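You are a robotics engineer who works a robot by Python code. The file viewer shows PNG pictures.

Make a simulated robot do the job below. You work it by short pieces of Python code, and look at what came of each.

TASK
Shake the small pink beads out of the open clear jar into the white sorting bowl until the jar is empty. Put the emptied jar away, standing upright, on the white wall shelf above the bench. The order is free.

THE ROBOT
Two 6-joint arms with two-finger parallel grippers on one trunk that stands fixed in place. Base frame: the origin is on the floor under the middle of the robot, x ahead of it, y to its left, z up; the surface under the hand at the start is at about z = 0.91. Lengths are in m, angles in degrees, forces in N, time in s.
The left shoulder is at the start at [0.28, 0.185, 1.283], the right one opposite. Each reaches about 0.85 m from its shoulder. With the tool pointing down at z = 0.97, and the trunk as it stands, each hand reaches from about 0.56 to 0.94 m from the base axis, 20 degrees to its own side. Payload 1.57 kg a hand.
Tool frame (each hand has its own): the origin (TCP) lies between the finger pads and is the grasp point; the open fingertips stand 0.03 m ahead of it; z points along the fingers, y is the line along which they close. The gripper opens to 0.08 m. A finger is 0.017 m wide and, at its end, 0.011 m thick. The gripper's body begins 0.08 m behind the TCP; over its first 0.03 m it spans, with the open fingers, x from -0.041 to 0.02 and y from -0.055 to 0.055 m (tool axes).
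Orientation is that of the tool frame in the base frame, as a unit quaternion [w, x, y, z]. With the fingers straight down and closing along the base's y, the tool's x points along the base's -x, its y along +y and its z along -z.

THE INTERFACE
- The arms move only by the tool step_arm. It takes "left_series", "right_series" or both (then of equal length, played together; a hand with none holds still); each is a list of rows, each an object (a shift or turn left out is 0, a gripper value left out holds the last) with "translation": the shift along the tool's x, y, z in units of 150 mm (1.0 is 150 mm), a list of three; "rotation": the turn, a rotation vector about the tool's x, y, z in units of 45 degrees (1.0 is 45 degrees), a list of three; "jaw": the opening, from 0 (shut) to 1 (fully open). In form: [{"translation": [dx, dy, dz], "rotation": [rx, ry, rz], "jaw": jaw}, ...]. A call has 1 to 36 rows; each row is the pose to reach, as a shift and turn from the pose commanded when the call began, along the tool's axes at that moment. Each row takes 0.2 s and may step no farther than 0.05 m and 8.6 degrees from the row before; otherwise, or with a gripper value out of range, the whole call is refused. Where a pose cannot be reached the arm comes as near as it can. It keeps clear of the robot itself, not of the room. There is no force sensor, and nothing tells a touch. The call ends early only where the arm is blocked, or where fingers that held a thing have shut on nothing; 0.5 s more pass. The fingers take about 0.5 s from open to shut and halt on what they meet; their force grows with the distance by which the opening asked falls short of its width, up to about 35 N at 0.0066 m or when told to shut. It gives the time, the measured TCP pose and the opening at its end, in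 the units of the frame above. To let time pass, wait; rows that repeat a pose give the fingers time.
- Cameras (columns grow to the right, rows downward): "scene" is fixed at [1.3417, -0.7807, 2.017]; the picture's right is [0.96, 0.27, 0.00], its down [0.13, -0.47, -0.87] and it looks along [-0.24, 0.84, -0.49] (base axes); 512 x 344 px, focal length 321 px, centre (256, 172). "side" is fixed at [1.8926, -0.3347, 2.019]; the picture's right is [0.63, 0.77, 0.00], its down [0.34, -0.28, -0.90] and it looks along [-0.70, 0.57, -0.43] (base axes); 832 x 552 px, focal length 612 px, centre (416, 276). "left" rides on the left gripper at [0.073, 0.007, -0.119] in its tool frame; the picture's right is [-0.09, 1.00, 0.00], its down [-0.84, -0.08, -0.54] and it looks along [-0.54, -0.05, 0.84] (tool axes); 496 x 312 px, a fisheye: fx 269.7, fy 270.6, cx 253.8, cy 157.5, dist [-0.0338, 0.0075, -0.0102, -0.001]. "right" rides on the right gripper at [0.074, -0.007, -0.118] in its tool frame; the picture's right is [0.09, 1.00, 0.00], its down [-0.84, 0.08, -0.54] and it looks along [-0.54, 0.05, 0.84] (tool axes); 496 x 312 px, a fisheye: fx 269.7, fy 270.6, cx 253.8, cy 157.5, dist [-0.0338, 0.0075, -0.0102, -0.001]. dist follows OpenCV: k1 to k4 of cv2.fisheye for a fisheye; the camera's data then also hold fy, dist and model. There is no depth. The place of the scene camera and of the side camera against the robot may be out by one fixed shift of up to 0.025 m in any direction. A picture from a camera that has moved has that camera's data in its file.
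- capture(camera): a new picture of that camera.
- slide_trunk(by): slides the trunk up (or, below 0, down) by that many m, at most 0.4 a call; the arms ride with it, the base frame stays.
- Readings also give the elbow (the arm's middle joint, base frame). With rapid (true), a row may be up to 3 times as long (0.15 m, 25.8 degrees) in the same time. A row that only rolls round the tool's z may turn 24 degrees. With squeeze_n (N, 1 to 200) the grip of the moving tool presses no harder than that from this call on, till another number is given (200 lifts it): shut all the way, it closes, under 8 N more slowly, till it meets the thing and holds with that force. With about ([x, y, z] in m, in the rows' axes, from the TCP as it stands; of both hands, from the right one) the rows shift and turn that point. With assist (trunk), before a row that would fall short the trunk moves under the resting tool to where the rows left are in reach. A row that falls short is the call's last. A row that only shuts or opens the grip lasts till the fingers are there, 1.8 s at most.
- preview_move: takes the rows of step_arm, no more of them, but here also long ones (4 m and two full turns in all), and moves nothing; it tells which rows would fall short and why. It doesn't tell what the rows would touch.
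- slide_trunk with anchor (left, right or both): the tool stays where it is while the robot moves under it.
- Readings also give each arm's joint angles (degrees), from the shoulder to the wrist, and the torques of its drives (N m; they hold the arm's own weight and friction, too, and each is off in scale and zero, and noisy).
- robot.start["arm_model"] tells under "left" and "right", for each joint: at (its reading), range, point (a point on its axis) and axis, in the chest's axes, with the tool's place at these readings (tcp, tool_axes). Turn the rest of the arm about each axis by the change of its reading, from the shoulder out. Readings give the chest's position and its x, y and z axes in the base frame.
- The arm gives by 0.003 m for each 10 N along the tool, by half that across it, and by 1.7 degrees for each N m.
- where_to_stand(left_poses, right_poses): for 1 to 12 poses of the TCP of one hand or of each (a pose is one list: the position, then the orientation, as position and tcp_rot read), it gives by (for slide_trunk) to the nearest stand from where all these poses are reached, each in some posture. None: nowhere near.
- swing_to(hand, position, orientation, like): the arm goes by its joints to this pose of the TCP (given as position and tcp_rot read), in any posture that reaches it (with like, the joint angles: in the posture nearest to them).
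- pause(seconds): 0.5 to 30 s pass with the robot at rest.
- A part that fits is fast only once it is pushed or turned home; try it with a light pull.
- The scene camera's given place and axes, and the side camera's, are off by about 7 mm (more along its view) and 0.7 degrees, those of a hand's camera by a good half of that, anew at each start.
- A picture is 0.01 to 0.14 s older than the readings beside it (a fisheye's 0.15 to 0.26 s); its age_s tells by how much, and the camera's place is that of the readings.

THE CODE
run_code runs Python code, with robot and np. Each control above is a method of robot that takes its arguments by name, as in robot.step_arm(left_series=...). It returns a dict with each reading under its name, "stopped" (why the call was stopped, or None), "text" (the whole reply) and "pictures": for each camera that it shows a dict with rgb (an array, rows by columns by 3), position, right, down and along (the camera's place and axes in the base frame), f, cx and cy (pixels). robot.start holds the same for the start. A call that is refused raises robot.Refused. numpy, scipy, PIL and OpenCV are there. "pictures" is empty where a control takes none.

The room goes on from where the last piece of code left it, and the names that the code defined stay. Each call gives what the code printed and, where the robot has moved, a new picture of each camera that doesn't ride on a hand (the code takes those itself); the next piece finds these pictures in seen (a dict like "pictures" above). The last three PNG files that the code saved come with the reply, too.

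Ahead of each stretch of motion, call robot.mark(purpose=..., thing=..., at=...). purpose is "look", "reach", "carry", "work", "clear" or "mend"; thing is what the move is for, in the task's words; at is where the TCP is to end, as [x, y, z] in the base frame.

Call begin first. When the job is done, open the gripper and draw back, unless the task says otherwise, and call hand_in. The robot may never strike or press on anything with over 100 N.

Request:
begin()

```text
The code runs in /workdir/runs/start0.
time_s: 0.0
left_position: [0.6352, 0.185, 1.5218]
left_tcp_rot: [0.0, 0.0, 1.0, 0.0]
left_width: 0.0803
left_joint angles: [0.0, 11.8, 0.0, 54.6, 0.0, 113.5, 0.0]
left_joint torques: [0.3, -8.52, 0.19, -4.66, 0.01, 0.0, 0.01]
left_elbow: [0.3784, 0.186, 1.5978]
right_position: [0.7448, -0.185, 1.312]
right_tcp_rot: [0.0, 0.001, 1.0, 0.0]
right_width: 0.0801
right_joint angles: [0.0, 25.3, 0.0, 77.2, 0.0, 77.5, 0.0]
right_joint torques: [1.71, -12.71, -0.22, -7.24, -0.21, -0.11, 0.07]
right_elbow: [0.4531, -0.187, 1.5658]
trunk travel left (down, up): [-0.878, 0.112]
chest position: [0.2797, -0.0011, 1.2833]
chest axes: [[1.0, 0.0, -0.0001], [0.0, 1.0, 0.0], [0.0001, 0.0, 1.0]]
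at 0 s; pictures: scene, side
```

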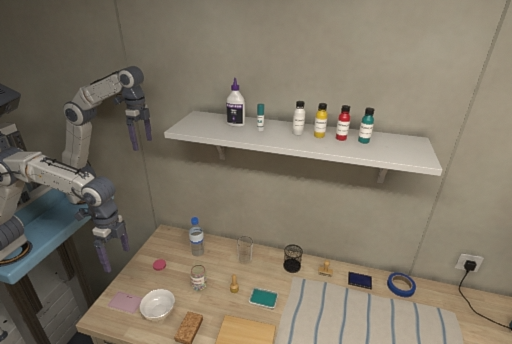

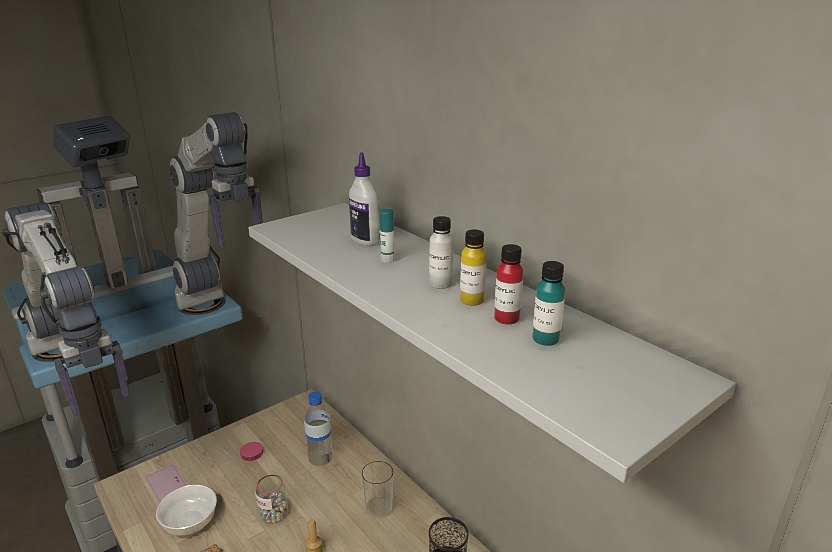

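```python
from PIL import Image
import cv2, json
S=robot.start
print(S.keys())
print(S['arm_model'])
for k,v in S['pictures'].items(): print(k,{a:b for a,b in v.items() if a!='rgb'})
def save(a,name,s=1,box=None):
    im=Image.fromarray(a)
    if box: im=im.crop(box)
    im=im.resize((int(im.width*s),int(im.height*s)),Image.BICUBIC); im.save(name)
save(S['pictures']['side']['rgb'],'a.png',4,(130,380,430,552))
r=robot.capture(camera='right'); l=robot.capture(camera='left')
R0=r['pictures']['right'];L0=l['pictures']['left']
print({a:b for a,b in R0.items() if a!='rgb'},{a:b for a,b in L0.items() if a!='rgb'})
save(R0['rgb'],'b.png',2.5);save(L0['rgb'],'c.png',2.5)
```

```text
dict_keys(['stopped', 'text', 'time_s', 'left_position', 'left_tcp_rot', 'left_width', 'left_joint angles', 'left_joint torques', 'left_elbow', 'right_position', 'right_tcp_rot', 'right_width', 'right_joint angles', 'right_joint torques', 'right_elbow', 'trunk travel left (down, up)', 'chest position', 'chest axes', 'pictures', 'arm_model'])
{'left': {'at': [0.0, 11.85, 0.0, 54.63, 0.0, 113.5, -0.01], 'range': [[-112.0, 112.0], [-18.0, 155.0], [0.0, 0.0], [2.0, 147.0], [-164.0, 164.0], [-115.0, 115.0], [-172.0, 172.0]], 'point': [[-0.0001, 0.185, -0.0999], [-0.0001, 0.185, 0.0001], [0.0201, 0.185, 0.0966], [0.1021, 0.185, 0.3144], [0.1734, 0.185, 0.3842], [0.3551, 0.185, 0.4633], [0.3551, 0.185, 0.3933]], 'axis': [[-0.0001, 0.0, 1.0], [-0.0001, 1.0, 0.0], [0.0, 0.0, 0.0], [-0.0001, 1.0, 0.0], [-0.9169, 0.0, -0.3992], [-0.0001, 1.0, 0.0001], [-0.0004, -0.0001, 1.0]], 'slides': [False, False, False, False, False, False, False], 'tcp': [0.3552, 0.185, 0.2383], 'tool_axes': [[-1.0, 0.0001, -0.0004], [0.0001, 1.0, 0.0001], [0.0004, 0.0001, -1.0]]}, 'right': {'at': [0.0, 25.35, 0.0, 77.2, 0.0, 77.46, 0.0],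 'range': [[-112.0, 112.0], [-18.0, 155.0], [0.0, 0.0], [2.0, 147.0], [-164.0, 164.0], [-115.0, 115.0], [-172.0, 172.0]], 'point': [[-0.0001, -0.185, -0.0999], [-0.0001, -0.185, 0.0001], [0.0421, -0.185, 0.0892], [0.1726, -0.185, 0.2819], [0.2713, -0.185, 0.2963], [0.4648, -0.185, 0.2533], [0.4648, -0.185, 0.1833]], 'axis': [[0.0001, 0.0, -1.0], [0.0001, 1.0, 0.0], [0.0, 0.0, 0.0], [0.0001, 1.0, 0.0], [0.9762, -0.0001, -0.2171], [0.0, 1.0, -0.0001], [0.0, -0.0001, -1.0]], 'slides': [False, False, False, False, False, False, False], 'tcp': [0.4648, -0.185, 0.0283], 'tool_axes': [[-1.0, 0.0001, 0.0], [0.0001, 1.0, -0.0001], [0.0, -0.0001, -1.0]]}}
scene {'position': array([ 1.3417, -0.7807,  2.017 ]), 'right': array([0.9625, 0.2714, 0.    ]), 'down': array([ 0.134 , -0.475 , -0.8697]), 'along': array([-0.2361,  0.8371, -0.4935]), 'f': 321.3, 'cx': 256.0, 'cy': 172.0, 'age_s': 0.036}
right {'position': array([ 0.6702, -0.1914,  1.4319]), 'right': array([-9.360e-02,  9.957e-01, -3.000e-04]), 'down': array([0.836 , 0.0788, 0.543 ]), 'along': array([ 0.5406,  0.0505, -0.8398]), 'f': 269.7, 'cx': 253.8, 'cy': 157.5, 'fy': 270.6, 'dist': array([-0.0338,  0.0075, -0.0102, -0.001 ]), 'model': 'fisheye', 'age_s': 0.241}
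left {'position': array([0.5609, 0.1929, 1.6394]), 'right': array([0.0914, 0.9958, 0.0016]), 'down': array([ 0.8369, -0.0776,  0.5419]), 'along': array([ 0.5397, -0.0482, -0.8404]), 'f': 269.7, 'cx': 253.8, 'cy': 157.5, 'fy': 270.6, 'dist': array([-0.0338,  0.0075, -0.0102, -0.001 ]), 'model': 'fisheye', 'age_s': 0.213}
side {'position': array([ 1.8926, -0.3347,  2.019 ]), 'right': array([0.6335, 0.7737, 0.    ]), 'down': array([ 0.3364, -0.2755, -0.9005]), 'along': array([-0.6968,  0.5705, -0.4348]), 'f': 612.1, 'cx': 416.0, 'cy': 276.0, 'age_s': 0.029}
{'position': array([ 0.6702, -0.1914,  1.4319]), 'right': array([-9.360e-02,  9.957e-01, -3.000e-04]), 'down': array([0.836 , 0.0788, 0.543 ]), 'along': array([ 0.5406,  0.0505, -0.8398]), 'f': 269.7, 'cx': 253.8, 'cy': 157.5, 'fy': 270.6, 'dist': array([-0.0338,  0.0075, -0.0102, -0.001 ]), 'model': 'fisheye', 'age_s': 0.241} {'position': array([0.5609, 0.1929, 1.6394]), 'right': array([0.0914, 0.9958, 0.0016]), 'down': array([ 0.8369, -0.0776,  0.5419]), 'along': array([ 0.5397, -0.0482, -0.8404]), 'f': 269.7, 'cx': 253.8, 'cy': 157.5, 'fy': 270.6, 'dist': array([-0.0338,  0.0075, -0.0102, -0.001 ]), 'model': 'fisheye', 'age_s': 0.213}
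at 0 s; pictures: a.png, b.png, c.png
```

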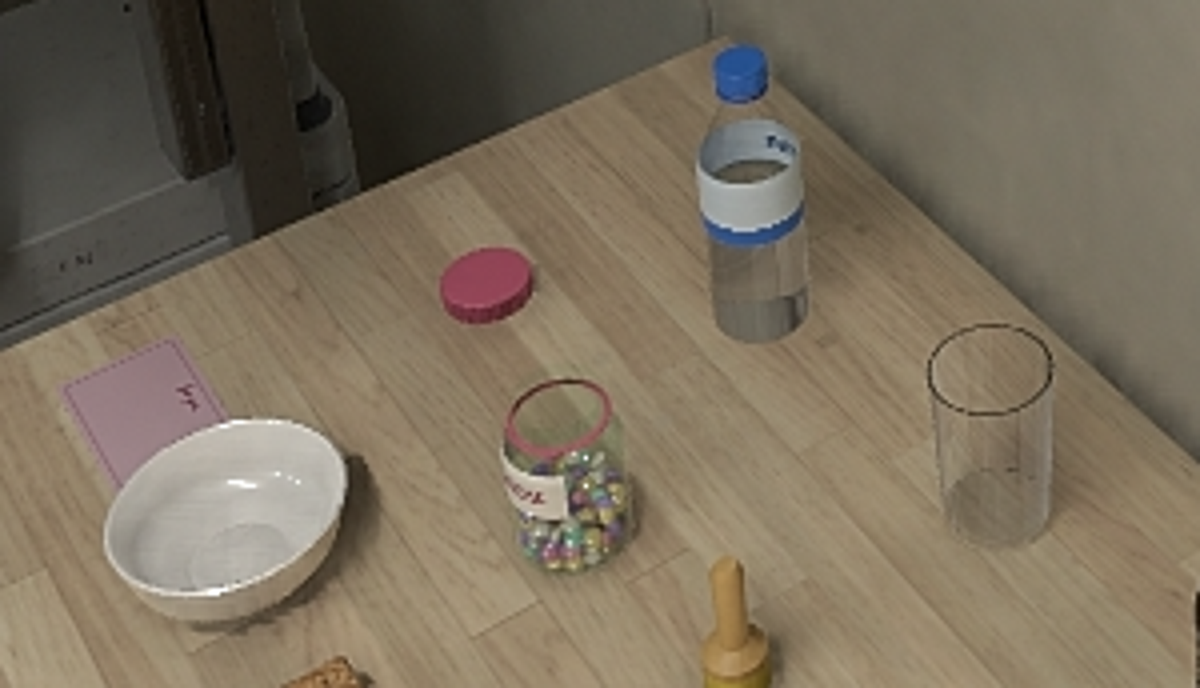

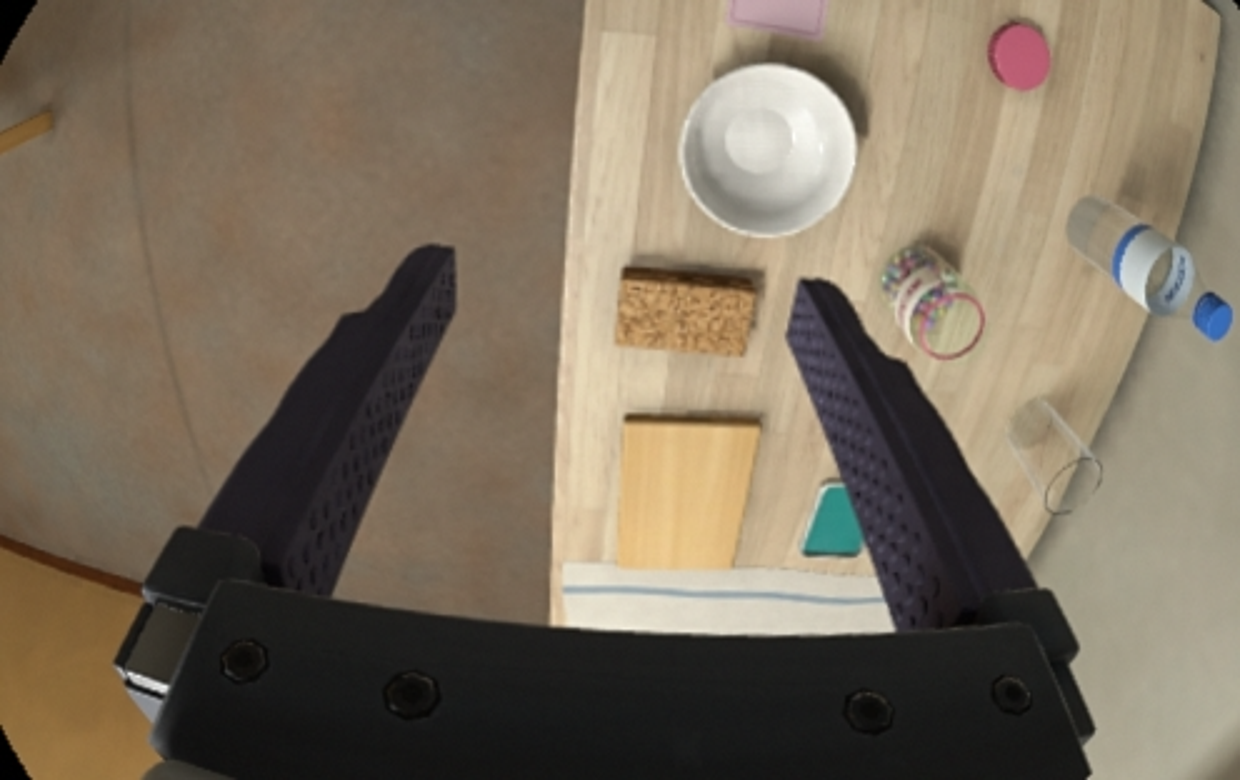

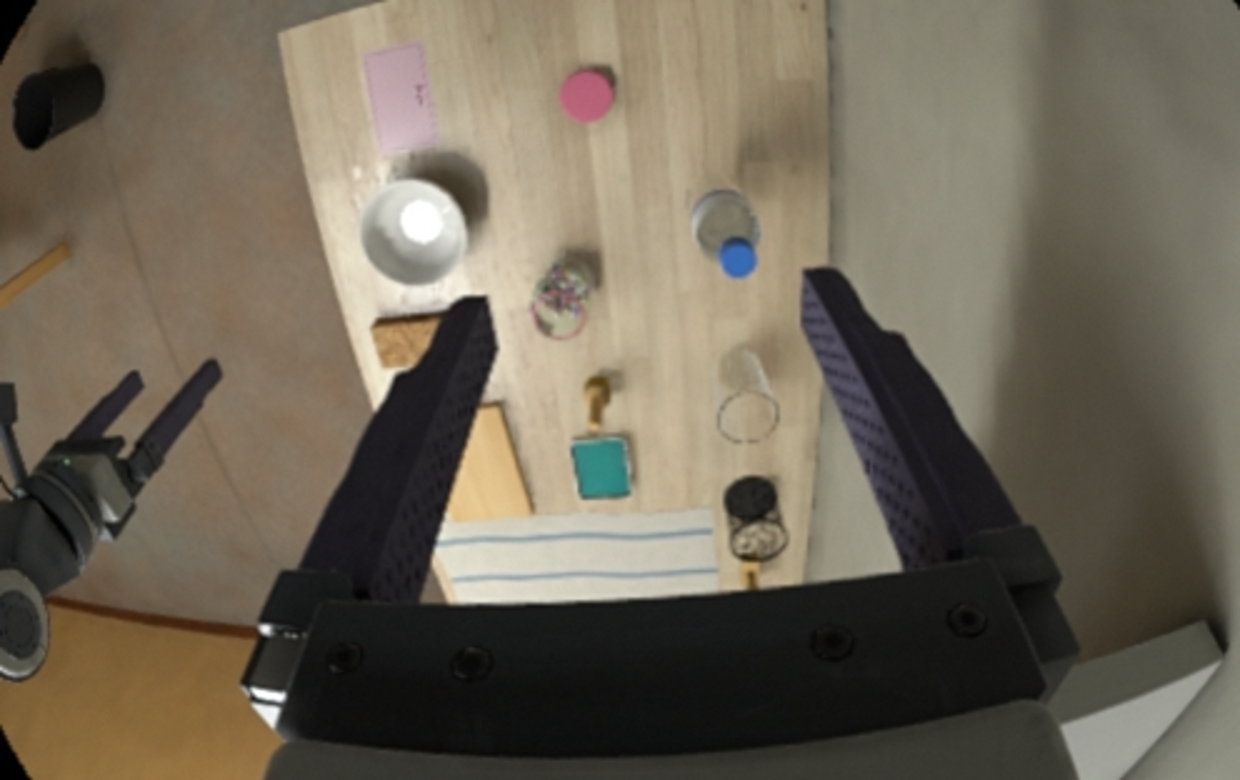

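```python
from scipy.spatial.transform import Rotation as Rot
def cap(c,n=1):
    acc=[]
    for i in range(n):
        p=robot.capture(camera=c)['pictures'][c]; acc.append(p['rgb'].astype(float))
    p=dict(p); p['rgb']=np.clip(np.mean(acc,0),0,255).astype(np.uint8); return p
def ray(p,u,v):
    if p.get('model')=='fisheye':
        K=np.array([[p['f'],0,p['cx']],[0,p['fy'],p['cy']],[0,0,1]])
        x,y=cv2.fisheye.undistortPoints(np.array([[[u,v]]],float),K,np.array(p['dist'],float))[0,0]
    else: x,y=(u-p['cx'])/p['f'],(v-p['cy'])/p['f']
    d=x*np.array(p['right'])+y*np.array(p['down'])+np.array(p['along']); return np.array(p['position']),d/np.linalg.norm(d)
def onz(p,u,v,z):
    o,d=ray(p,u,v); return o+d*(z-o[2])/d[2]
def proj(p,X):
    X=np.atleast_2d(X)-np.array(p['position']); c=np.stack([X@p['right'],X@p['down'],X@p['along']],1)
    if p.get('model')=='fisheye':
        r=np.hypot(c[:,0],c[:,1]); th=np.arctan2(r,c[:,2]); k=p['dist']
        td=th*(1+k[0]*th**2+k[1]*th**4+k[2]*th**6+k[3]*th**8)
        return np.stack([p['cx']+p['f']*td*c[:,0]/r,p['cy']+p['fy']*td*c[:,1]/r],1)
    return np.stack([p['cx']+p['f']*c[:,0]/c[:,2],p['cy']+p['f']*c[:,1]/c[:,2]],1)
def tri(obs):
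    A=np.zeros((3,3));b=np.zeros(3);rs=[]
    for p,u,v in obs:
        o,d=ray(p,u,v); M=np.eye(3)-np.outer(d,d);A+=M;b+=M@o;rs.append((o,M))
    X=np.linalg.solve(A,b); return X.round(4),[round(float(np.linalg.norm(M@(X-o))),4) for o,M in rs]
from PIL import ImageDraw
def crop(p,name,box,s,pts=None,grid=10):
    a=p['rgb'] if isinstance(p,dict) else p
    im=Image.fromarray(a).crop(box); im=im.resize((int(im.width*s),int(im.height*s)),Image.LANCZOS)
    d=ImageDraw.Draw(im)
    if grid:
        for u in range(-(-box[0]//grid)*grid,box[2],grid):
            x=(u-box[0]+.5)*s; d.line([(x,0),(x,6)],fill='yellow'); d.text((x+2,6),str(u),fill='yellow')
        for v in range(-(-box[1]//grid)*grid,box[3],grid):
            y=(v-box[1]+.5)*s; d.line([(0,y),(6,y)],fill='yellow'); d.text((8,y-4),str(v),fill='yellow')
    if pts is not None:
        for u,v in pts:
            x=(u-box[0]+.5)*s;y=(v-box[1]+.5)*s; d.ellipse([x-1,y-1,x+1,y+1],fill='red')
    if name: im.save(name)
    return im
SC=cap('scene',6);SD=cap('side',6);R0=cap('right',6);L0=cap('left',6)
crop(SD,'a.png',(240,460,310,535),12)
crop(R0,'b.png',(335,80,410,155),12)
crop(SC,'c.png',(100,205,330,344),5)
print(robot.capture(camera='side')['time_s'])
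```

```text
Traceback (most recent call last):
  File "code2", line 47, in <module>
    print(robot.capture(camera='side')['time_s'])
          ~~~~~~~~~~~~~~~~~~~~~~~~~~~~^^^^^^^^^^
KeyError: 'time_s'
at 0 s; pictures: a.png, b.png, c.png
```

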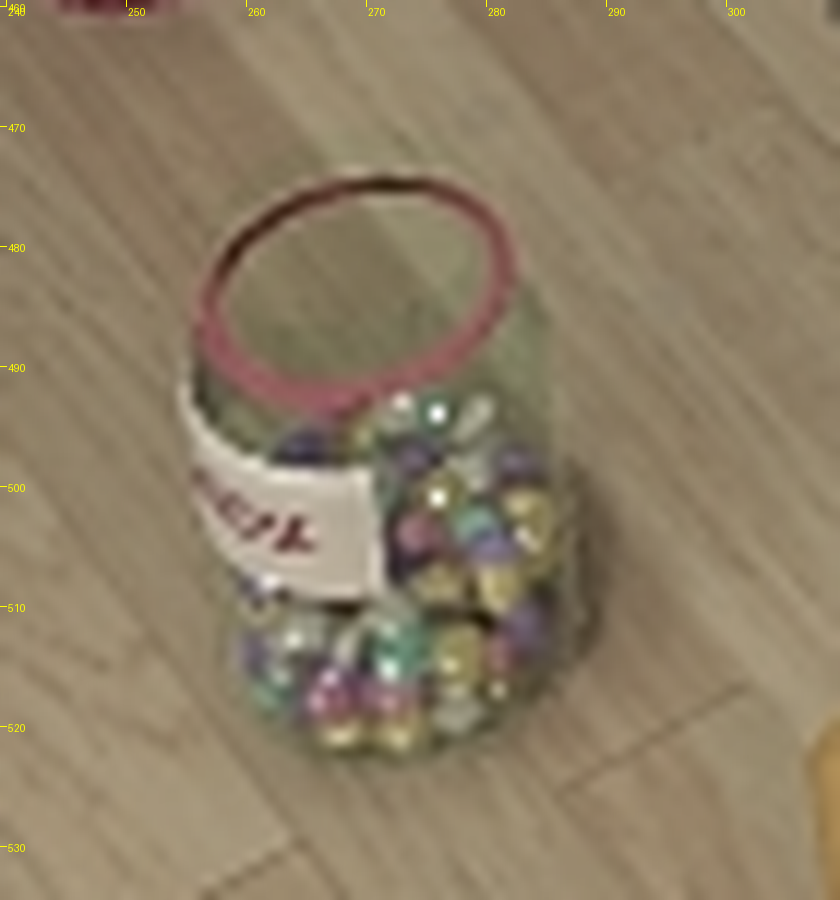

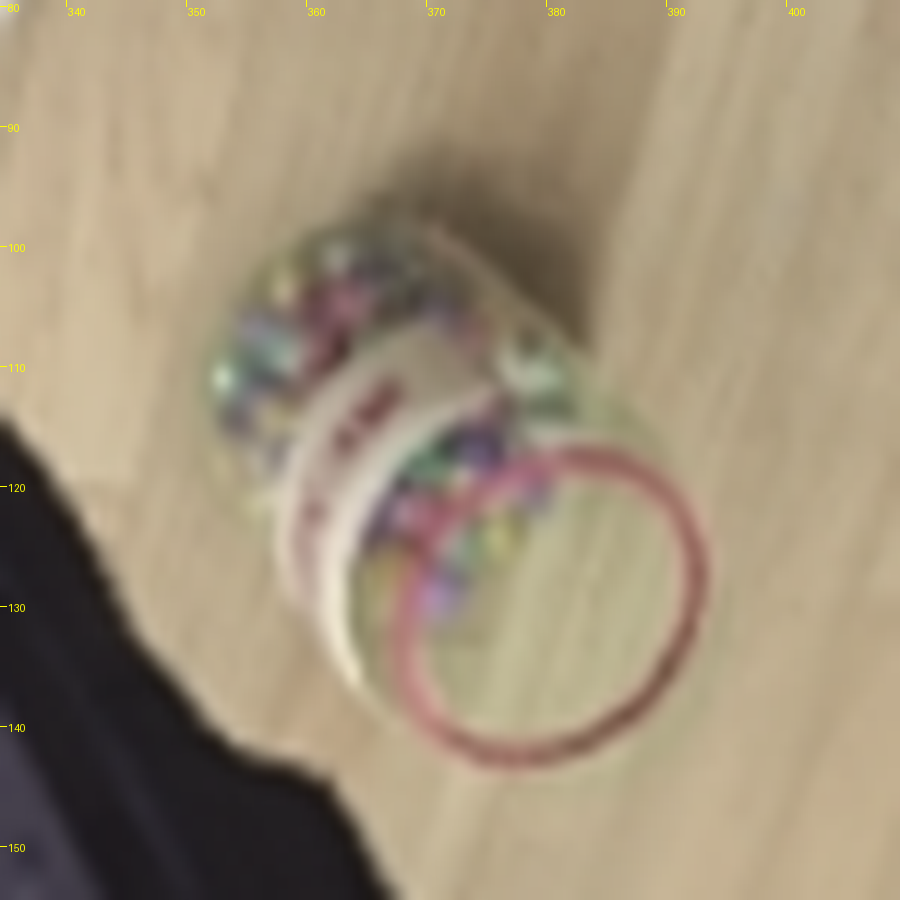

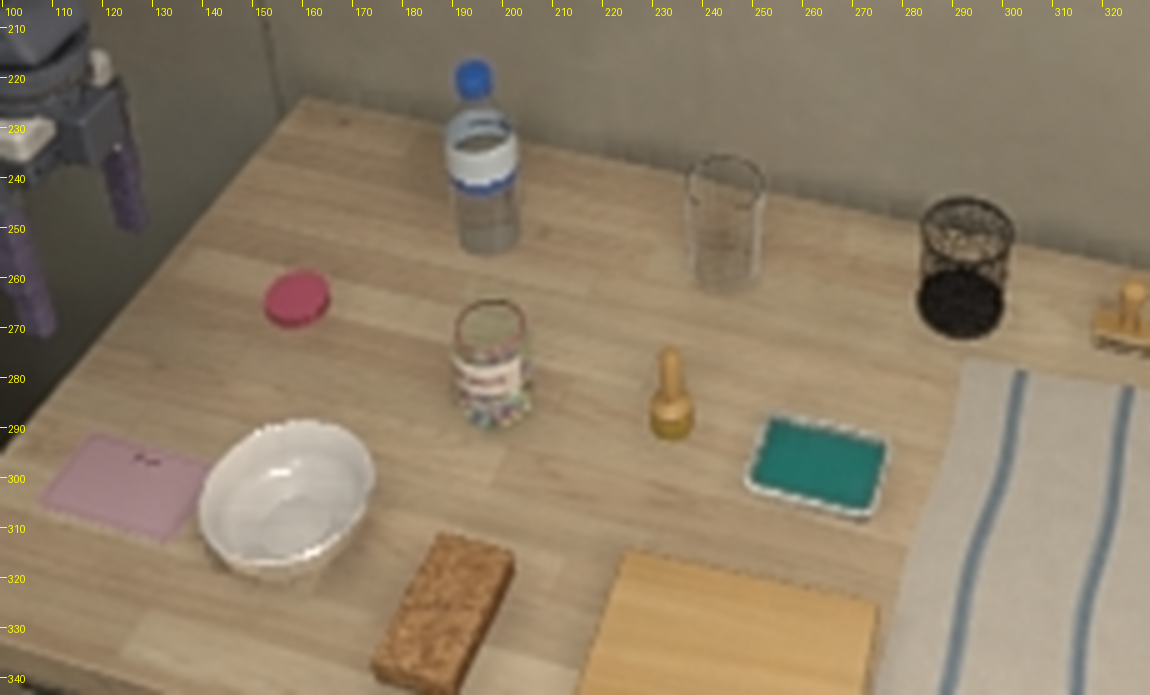

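```python
crop(L0,'a.png',(100,0,340,190),5)
crop(R0,'b.png',(220,0,496,215),4.5)
crop(SD,'c.png',(85,380,400,552),4)
```

```text
at 0 s; pictures: a.png, b.png, c.png
```

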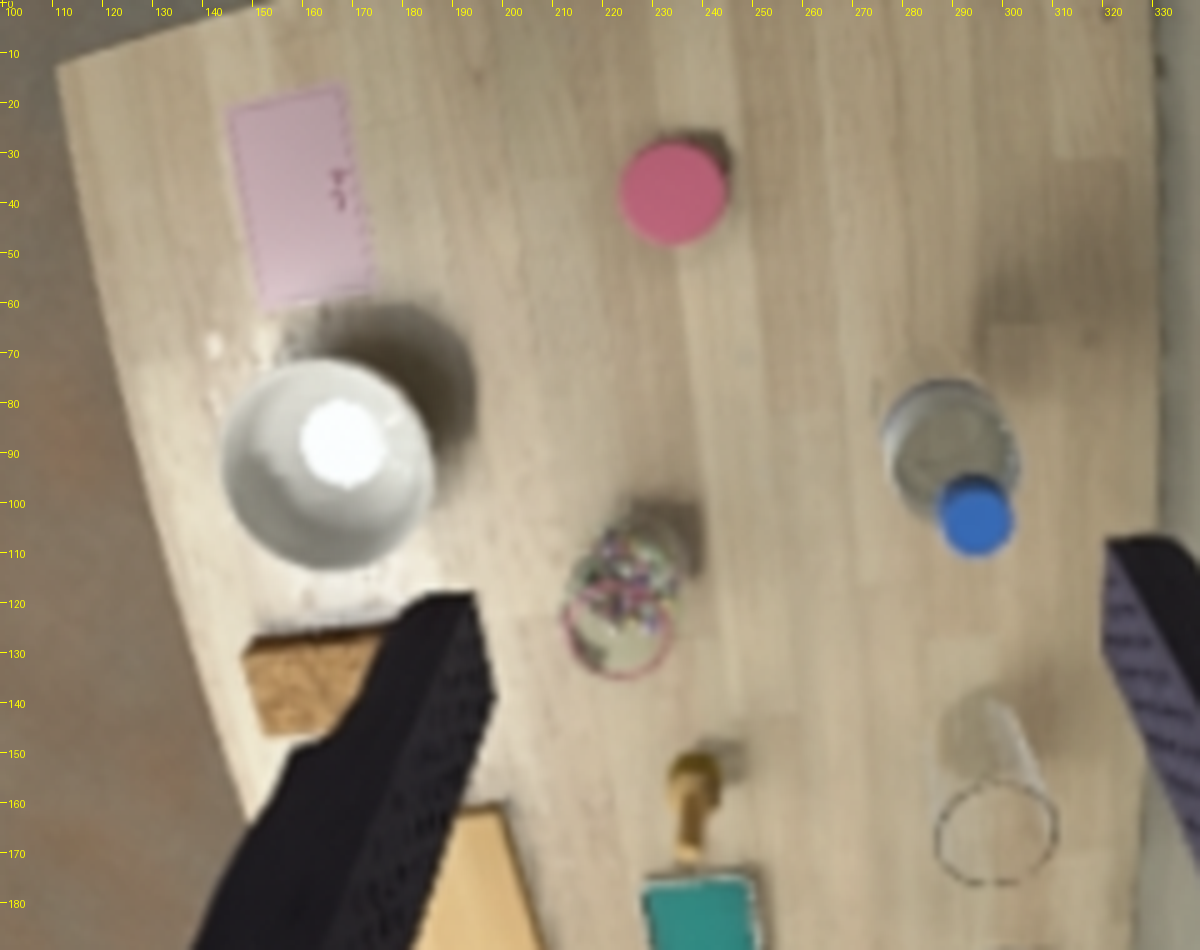

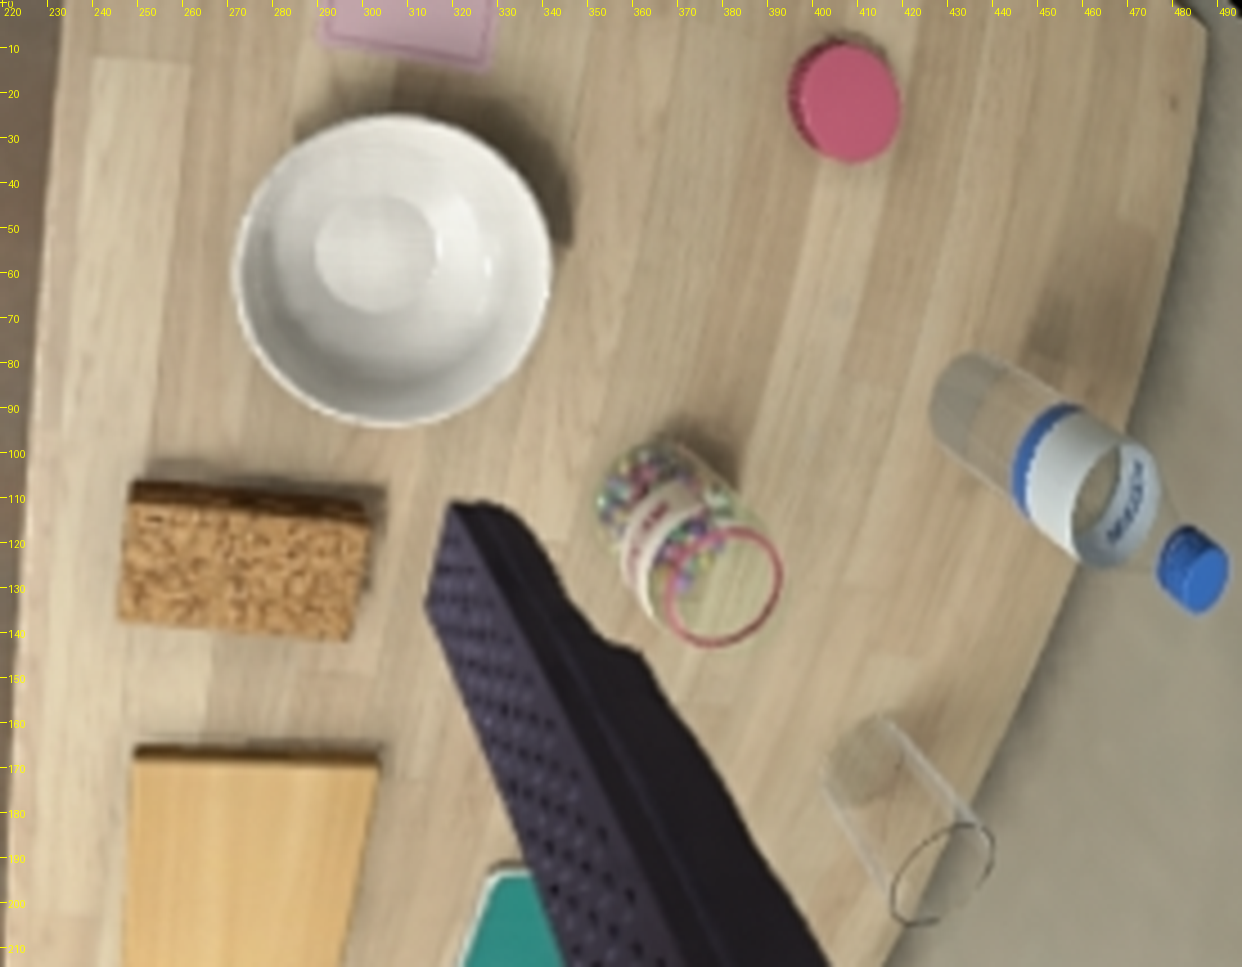

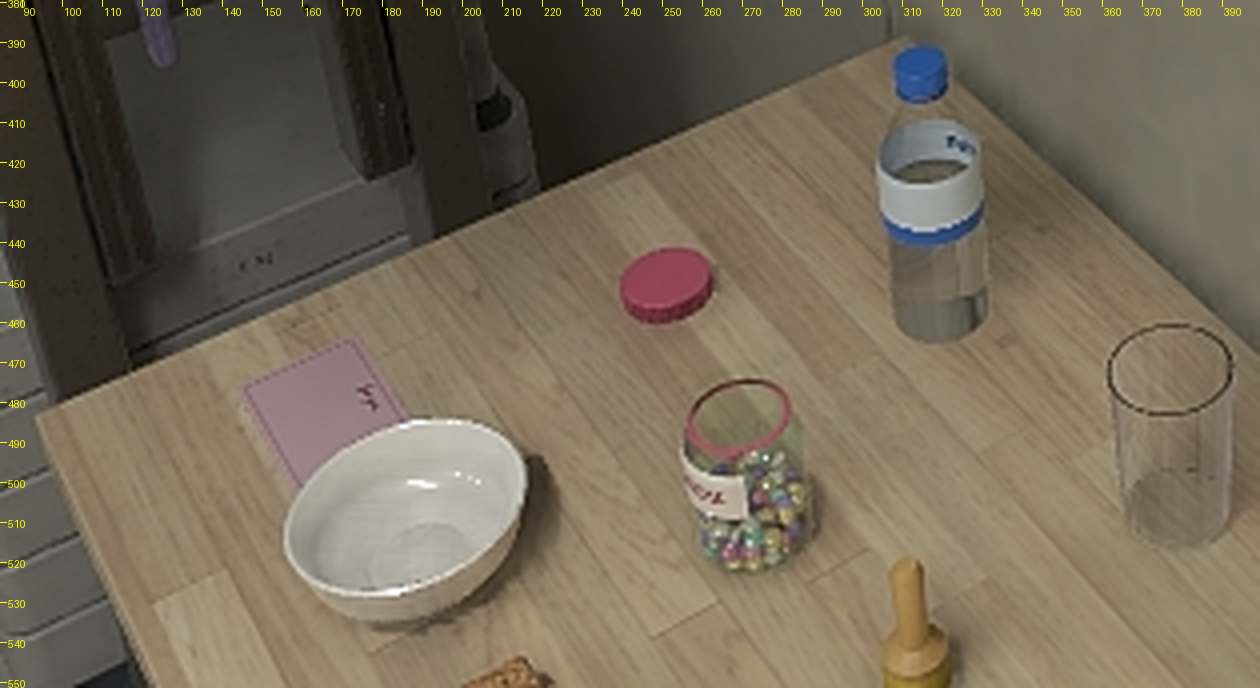

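```python
crop(SC,'a.png',(150,65,450,190),4.5)
crop(SD,'b.png',(235,140,500,340),5)
crop(SD,'c.png',(560,330,760,500),5)
```

```text
at 0 s; pictures: a.png, b.png, c.png
```

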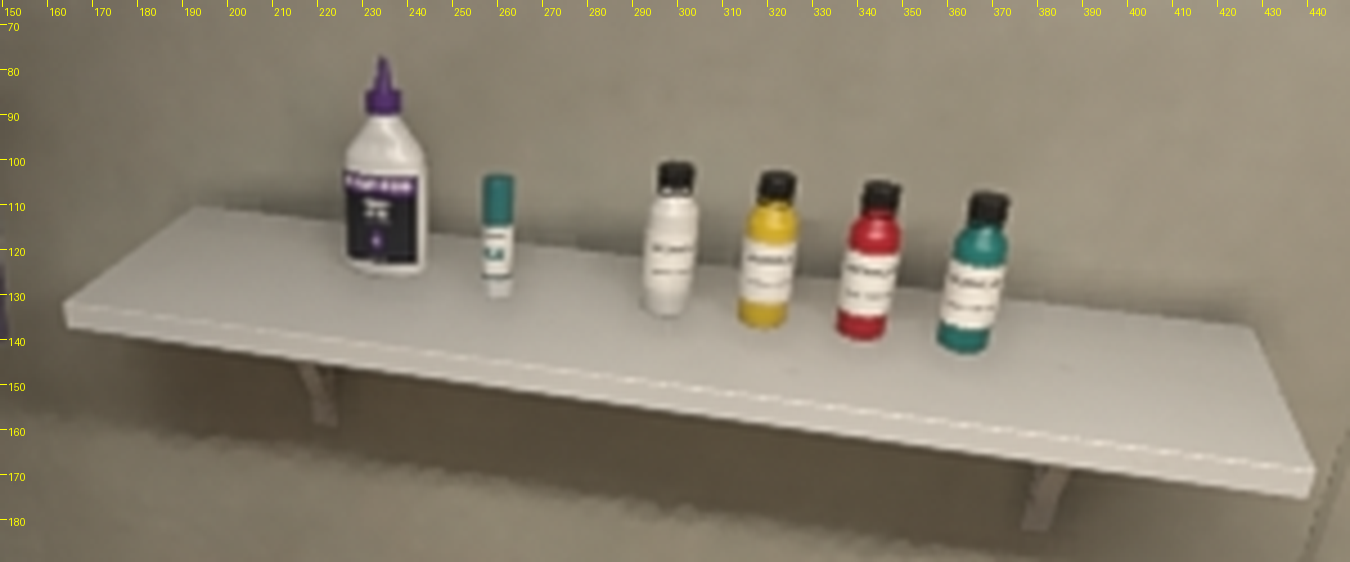

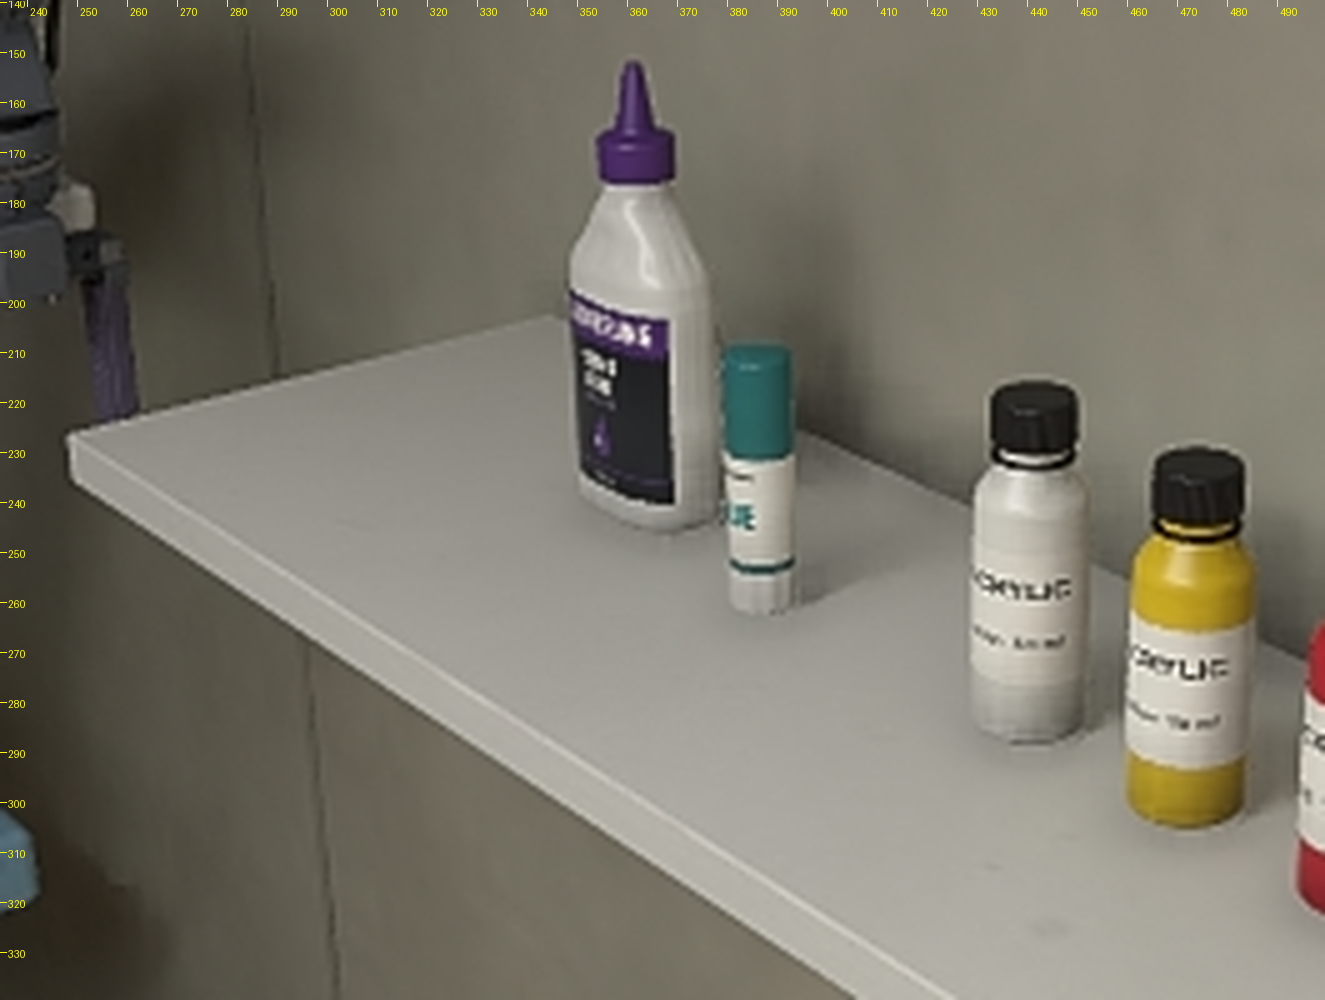

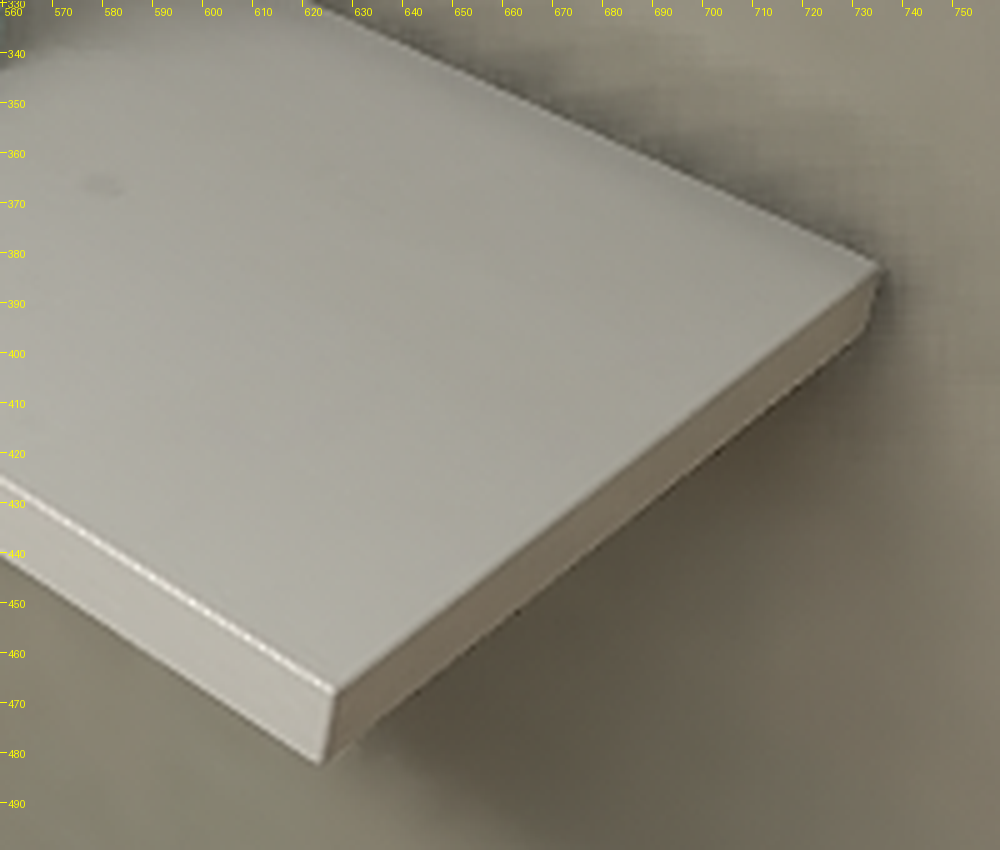

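```python
def px(box,s,x,y): return (box[0]+x/s-.5, box[1]+y/s-.5)
bL=lambda x,y:px((100,0),5,x,y); bR=lambda x,y:px((220,0),4.5,x,y); bD=lambda x,y:px((85,380),4,x,y); bC=lambda x,y:px((100,205),5,x,y)
sC=lambda x,y:px((150,65),4.5,x,y); sD=lambda x,y:px((235,140),5,x,y); tD=lambda x,y:px((560,330),5,x,y)
OBS={
'jar_rim':dict(L=bL(618,630),R=px((335,80),12,553,607),D=px((240,460),12,357,291),C=bC(490,328)),
'bowl_rim':dict(L=bL(328,465),R=bR(392,271),D=bD(406,508),C=bC(287,497)),
'lid':dict(L=bL(673,194),R=bR(849,103),D=bD(666,278),C=bC(296,294)),
'cap':dict(L=bL(977,522),R=bR(1199,575),D=bD(921,63),C=bC(474,72)),
'glass':dict(L=bL(996,833),R=bR(942,874),D=bD(1170,369),C=bC(726,182)),
'tcornerR':dict(L=bL(55,66),D=bD(36,416)),
'tcornerL':dict(D=bD(906,37),C=bC(303,97),R=bR(1207,30)),
'card1':dict(L=bL(225,105),D=bD(240,386),C=bC(36,510)),
'card2':dict(L=bL(346,84),D=bD(355,336),C=bC(94,433)),
'card3':dict(L=bL(262,310),R=bR(318,42),C=bC(165,543)),
'stamp':dict(L=bL(689,855),D=bD(907,563),C=bC(670,351)),
'sh1':dict(C=sC(63,303),D=sD(68,436)),
'sh2':dict(C=sC(195,206),D=sD(553,315)),
'sh3':dict(C=sC(1314,470),D=tD(334,692)),
'sh4':dict(C=sC(1251,326),D=tD(882,266)),
'gluetip':dict(C=sC(383,58),D=sD(633,63)),
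'stick':dict(C=sC(499,178),D=sD(758,353)),
'wcap':dict(C=sC(677,167),D=sD(1034,394)),
}
CAM=dict(L=L0,R=R0,D=SD,C=SC)
for k,o in OBS.items():
    print(k,tri([(CAM[c],*uv) for c,uv in o.items()]), tri([(CAM[c],*o[c]) for c in 'LR']) if 'L' in o and 'R' in o else '', tri([(CAM[c],*o[c]) for c in 'CD']) if 'C' in o and 'D' in o else '')
tips=[]
for h in ['left','right']:
    P=np.array(S[h+'_position'])
    for sy in(-1,1): tips.append(P+[0,sy*0.0455,-0.03])
print(proj(SD,tips),proj(SC,tips))
i1=crop(SD,None,(45,330,150,430),7,proj(SD,tips));i2=crop(SD,None,(190,170,290,270),7,proj(SD,tips))
W=Image.new('RGB',(i1.width+i2.width,i1.height));W.paste(i1,(0,0));W.paste(i2,(i1.width,0));W.save('a.png')
i1=crop(SC,None,(80,210,150,280),10,proj(SC,tips));i2=crop(SC,None,(105,95,175,165),10,proj(SC,tips))
W=Image.new('RGB',(i1.width+i2.width,i1.height));W.paste(i1,(0,0));W.paste(i2,(i1.width,0));W.save('b.png')
```

```text
jar_rim (array([0.861 , 0.0777, 0.9953]), [0.0079, 0.0029, 0.0129, 0.0161]) (array([0.8687, 0.0825, 0.9876]), [0.0011, 0.0011]) (array([0.8445, 0.0856, 0.9772]), [0.0125, 0.0125])
bowl_rim (array([ 0.7604, -0.0833,  0.947 ]), [0.0122, 0.0031, 0.0107, 0.0174]) (array([ 0.7695, -0.0811,  0.929 ]), [0.0041, 0.0041]) (array([ 0.7408, -0.0784,  0.9295]), [0.0118, 0.0118])
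lid (array([0.6406, 0.1277, 0.9195]), [0.0103, 0.0024, 0.0141, 0.0203]) (array([0.6454, 0.1321, 0.9103]), [0.0047, 0.0047]) (array([0.6159, 0.1398, 0.8971]), [0.0152, 0.0152])
cap (array([0.7716, 0.2576, 1.1056]), [0.0063, 0.0031, 0.013, 0.0164]) (array([0.7769, 0.2624, 1.0999]), [0.0021, 0.0021]) (array([0.7549, 0.2694, 1.0909]), [0.0133, 0.0133])
glass (array([1.0012, 0.2778, 1.0138]), [0.0042, 0.0044, 0.013, 0.0152]) (array([1.0095, 0.2828, 1.0065]), [0.0008, 0.0008]) (array([0.9901, 0.2887, 0.9993]), [0.0131, 0.0131])
tcornerR (array([ 0.4991, -0.2263,  0.891 ]), [0.0035, 0.0035])  
tcornerL (array([0.4885, 0.394 , 0.905 ]), [0.0161, 0.0211, 0.0066])  (array([0.4607, 0.4144, 0.8814]), [0.0169, 0.0169])
card1 (array([ 0.5464, -0.1185,  0.9004]), [0.0105, 0.0102, 0.0174])  (array([ 0.521 , -0.1123,  0.8794]), [0.0115, 0.0115])
card2 (array([ 0.5497, -0.045 ,  0.9045]), [0.012, 0.013, 0.0199])  (array([ 0.524 , -0.0383,  0.8838]), [0.0143, 0.0143])
card3 (array([ 0.6691, -0.1186,  0.9174]), [0.0153, 0.0063, 0.0142]) (array([ 0.6773, -0.1189,  0.8887]), [0.0055, 0.0055]) 
stamp (array([1.01  , 0.099 , 0.9917]), [0.0078, 0.0127, 0.014])  (array([0.9978, 0.1066, 0.9744]), [0.0116, 0.0116])
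sh1 (array([0.735 , 0.1577, 1.5637]), [0.0115, 0.0115])  (array([0.735 , 0.1577, 1.5637]), [0.0115, 0.0115])
sh2 (array([0.7338, 0.401 , 1.5641]), [0.0117, 0.0117])  (array([0.7338, 0.401 , 1.5641]), [0.0117, 0.0117])
sh3 (array([1.6452, 0.1596, 1.5538]), [0.0061, 0.0061])  (array([1.6452, 0.1596, 1.5538]), [0.0061, 0.0061])
sh4 (array([1.6462, 0.4047, 1.5537]), [0.0062, 0.0062])  (array([1.6462, 0.4047, 1.5537]), [0.0062, 0.0062])
gluetip (array([0.9609, 0.2972, 1.7415]), [0.0086, 0.0086])  (array([0.9609, 0.2972, 1.7415]), [0.0086, 0.0086])
stick (array([1.0603, 0.2786, 1.6599]), [0.0085, 0.0085])  (array([1.0603, 0.2786, 1.6599]), [0.0085, 0.0085])
wcap (array([1.1968, 0.2882, 1.6793]), [0.0066, 0.0066])  (array([1.1968, 0.2882, 1.6793]), [0.0066, 0.0066])
[[224.85165819 240.90532126]
 [261.98459566 231.43381542]
 [ 80.5449613  405.11617927]
 [129.67734346 387.21357179]] [[140.43957372 151.85659565]
 [153.59372663 142.14809034]
 [114.31682241 271.26670166]
 [132.31774758 250.64966875]]
at 0 s; pictures: a.png, b.png
```

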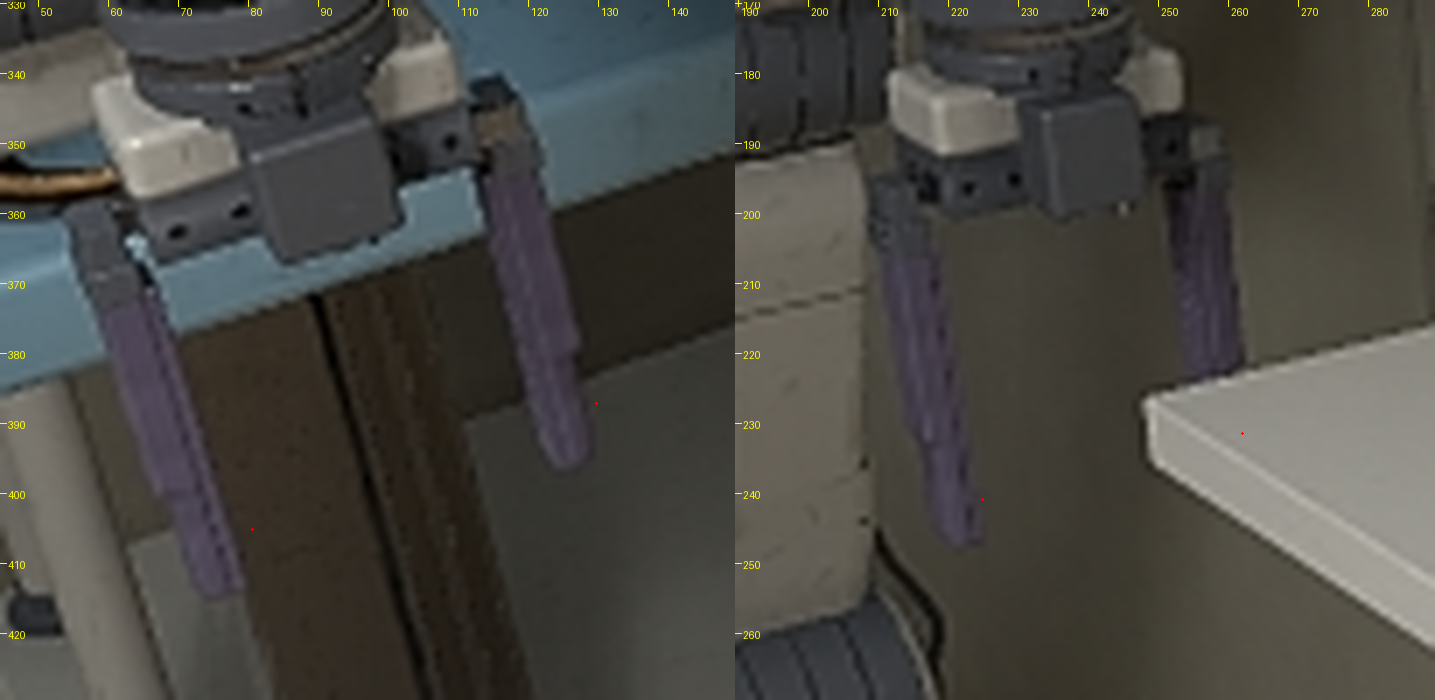

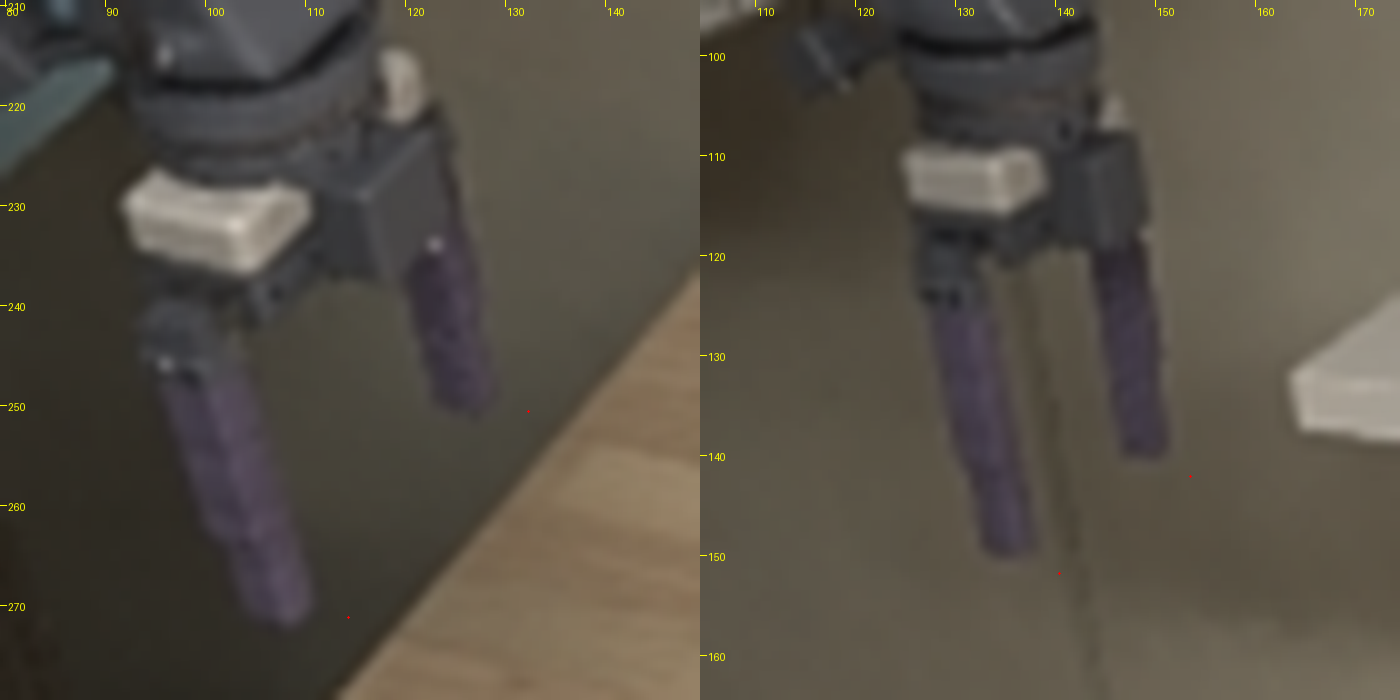

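```python
from scipy.optimize import least_squares
def adj(p,d):
    q=dict(p); Rm=Rot.from_rotvec(d[3:]).as_matrix()
    q['position']=np.array(p['position'])+d[:3]
    for k in('right','down','along'): q[k]=Rm@np.array(p[k])
    return q
KNOWN=[('D',tips[0],px((190,170),7,962-735,543)),('D',tips[2],px((45,330),7,220,594)),('D',tips[3],px((45,330),7,570,463)),
('C',tips[0],px((105,95),10,1012-700,549)),('C',tips[1],px((105,95),10,1146-700,452)),('C',tips[2],px((80,210),10,283,614)),('C',tips[3],px((80,210),10,468,405))]
names=list(OBS)
def ba():
    names=list(OBS)
    X0=np.array([tri([(CAM[c],*uv) for c,uv in OBS[k].items()])[0] for k in names])
    cs=list(CAM)
    def f(x):
        D={c:x[6*i:6*i+6] for i,c in enumerate(cs)}; n=6*len(cs); sh=x[n:n+3]; X=dict(zip(names,x[n+3:].reshape(-1,3)))
        A={c:adj(CAM[c],D[c]) for c in cs}; r=[]
        for k in names:
            for c,uv in OBS[k].items(): r+=list((proj(A[c],X[k])[0]-uv)/0.5)
        for c,P,uv in KNOWN: r+=list((proj(A[c],P)[0]-uv)/0.6)
        for c in cs:
            if c in 'CD': r+=list((D[c][:3]-sh)/0.007)+list(D[c][3:]/np.radians(.6))
            else: r+=list(D[c][:3]/0.003)+list(D[c][3:]/np.radians(.35))
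        r+=list(sh/0.015)
        for k in('sh2','sh3','sh4'): r.append((X[k][2]-X['sh1'][2])/0.0005)
        for k in('tcornerL','card1','card2','card3'): r.append((X[k][2]-X['tcornerR'][2])/0.001)
        return np.array(r)
    n=6*len(cs)
    s=least_squares(f,np.r_[np.zeros(n+3),X0.ravel()],loss='soft_l1')
    print('cost',s.cost,len(s.fun),np.abs(s.fun).max())
    D={c:s.x[6*i:6*i+6] for i,c in enumerate(cs)}
    for c in cs: print(c,D[c][:3].round(4),np.degrees(D[c][3:]).round(2))
    X=dict(zip(names,s.x[n+3:].reshape(-1,3)))
    sd=np.sqrt(np.diag(np.linalg.inv(s.jac.T@s.jac)))[n+3:].reshape(-1,3)
    for k,e in zip(names,sd): print(k,X[k].round(4),e.round(4))
    return D,X
DD,XX=ba()
A={c:adj(CAM[c],DD[c]) for c in CAM}
```

```text
cost 18.567147886277578 150 3.2273923894774135
L [-0.0016 -0.0012  0.0097] [-0.26 -0.13 -0.13]
R [0.0041 0.0042 0.0005] [ 0.31 -0.27  0.01]
D [-0.0111  0.016   0.0056] [-0.23  0.11  0.02]
C [-0.0053  0.0143  0.0008] [-0.3  -0.9  -0.27]
jar_rim [0.867  0.0789 1.0047] [0.0022 0.0019 0.0028]
bowl_rim [ 0.7666 -0.081   0.9588] [0.0024 0.0017 0.0032]
lid [0.6485 0.1289 0.9271] [0.0027 0.0023 0.0034]
cap [0.7782 0.2586 1.1107] [0.0023 0.0022 0.0025]
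glass [1.0069 0.2772 1.0222] [0.0024 0.0025 0.003 ]
tcornerR [ 0.5013 -0.2196  0.9146] [0.0034 0.0024 0.0033]
tcornerL [0.5041 0.3921 0.9146] [0.0037 0.0042 0.0034]
card1 [ 0.5556 -0.1148  0.9144] [0.0032 0.0022 0.0034]
card2 [ 0.5586 -0.0429  0.9146] [0.0031 0.0022 0.0034]
card3 [ 0.6784 -0.1167  0.9147] [0.0027 0.0019 0.0034]
stamp [1.0168 0.0983 1.0035] [0.0023 0.0021 0.0031]
sh1 [0.7486 0.1588 1.5681] [0.0032 0.0026 0.0021]
sh2 [0.7495 0.3962 1.5681] [0.0036 0.0035 0.0021]
sh3 [1.6433 0.1553 1.568 ] [0.0031 0.0049 0.0021]
sh4 [1.6447 0.3907 1.5681] [0.0032 0.0054 0.0021]
gluetip [0.9689 0.2977 1.7435] [0.0035 0.0041 0.0024]
stick [1.068  0.2777 1.6644] [0.0032 0.004  0.0024]
wcap [1.2021 0.2868 1.6851] [0.0031 0.0044 0.0026]
at 0 s; pictures: none, as the robot has not moved
```

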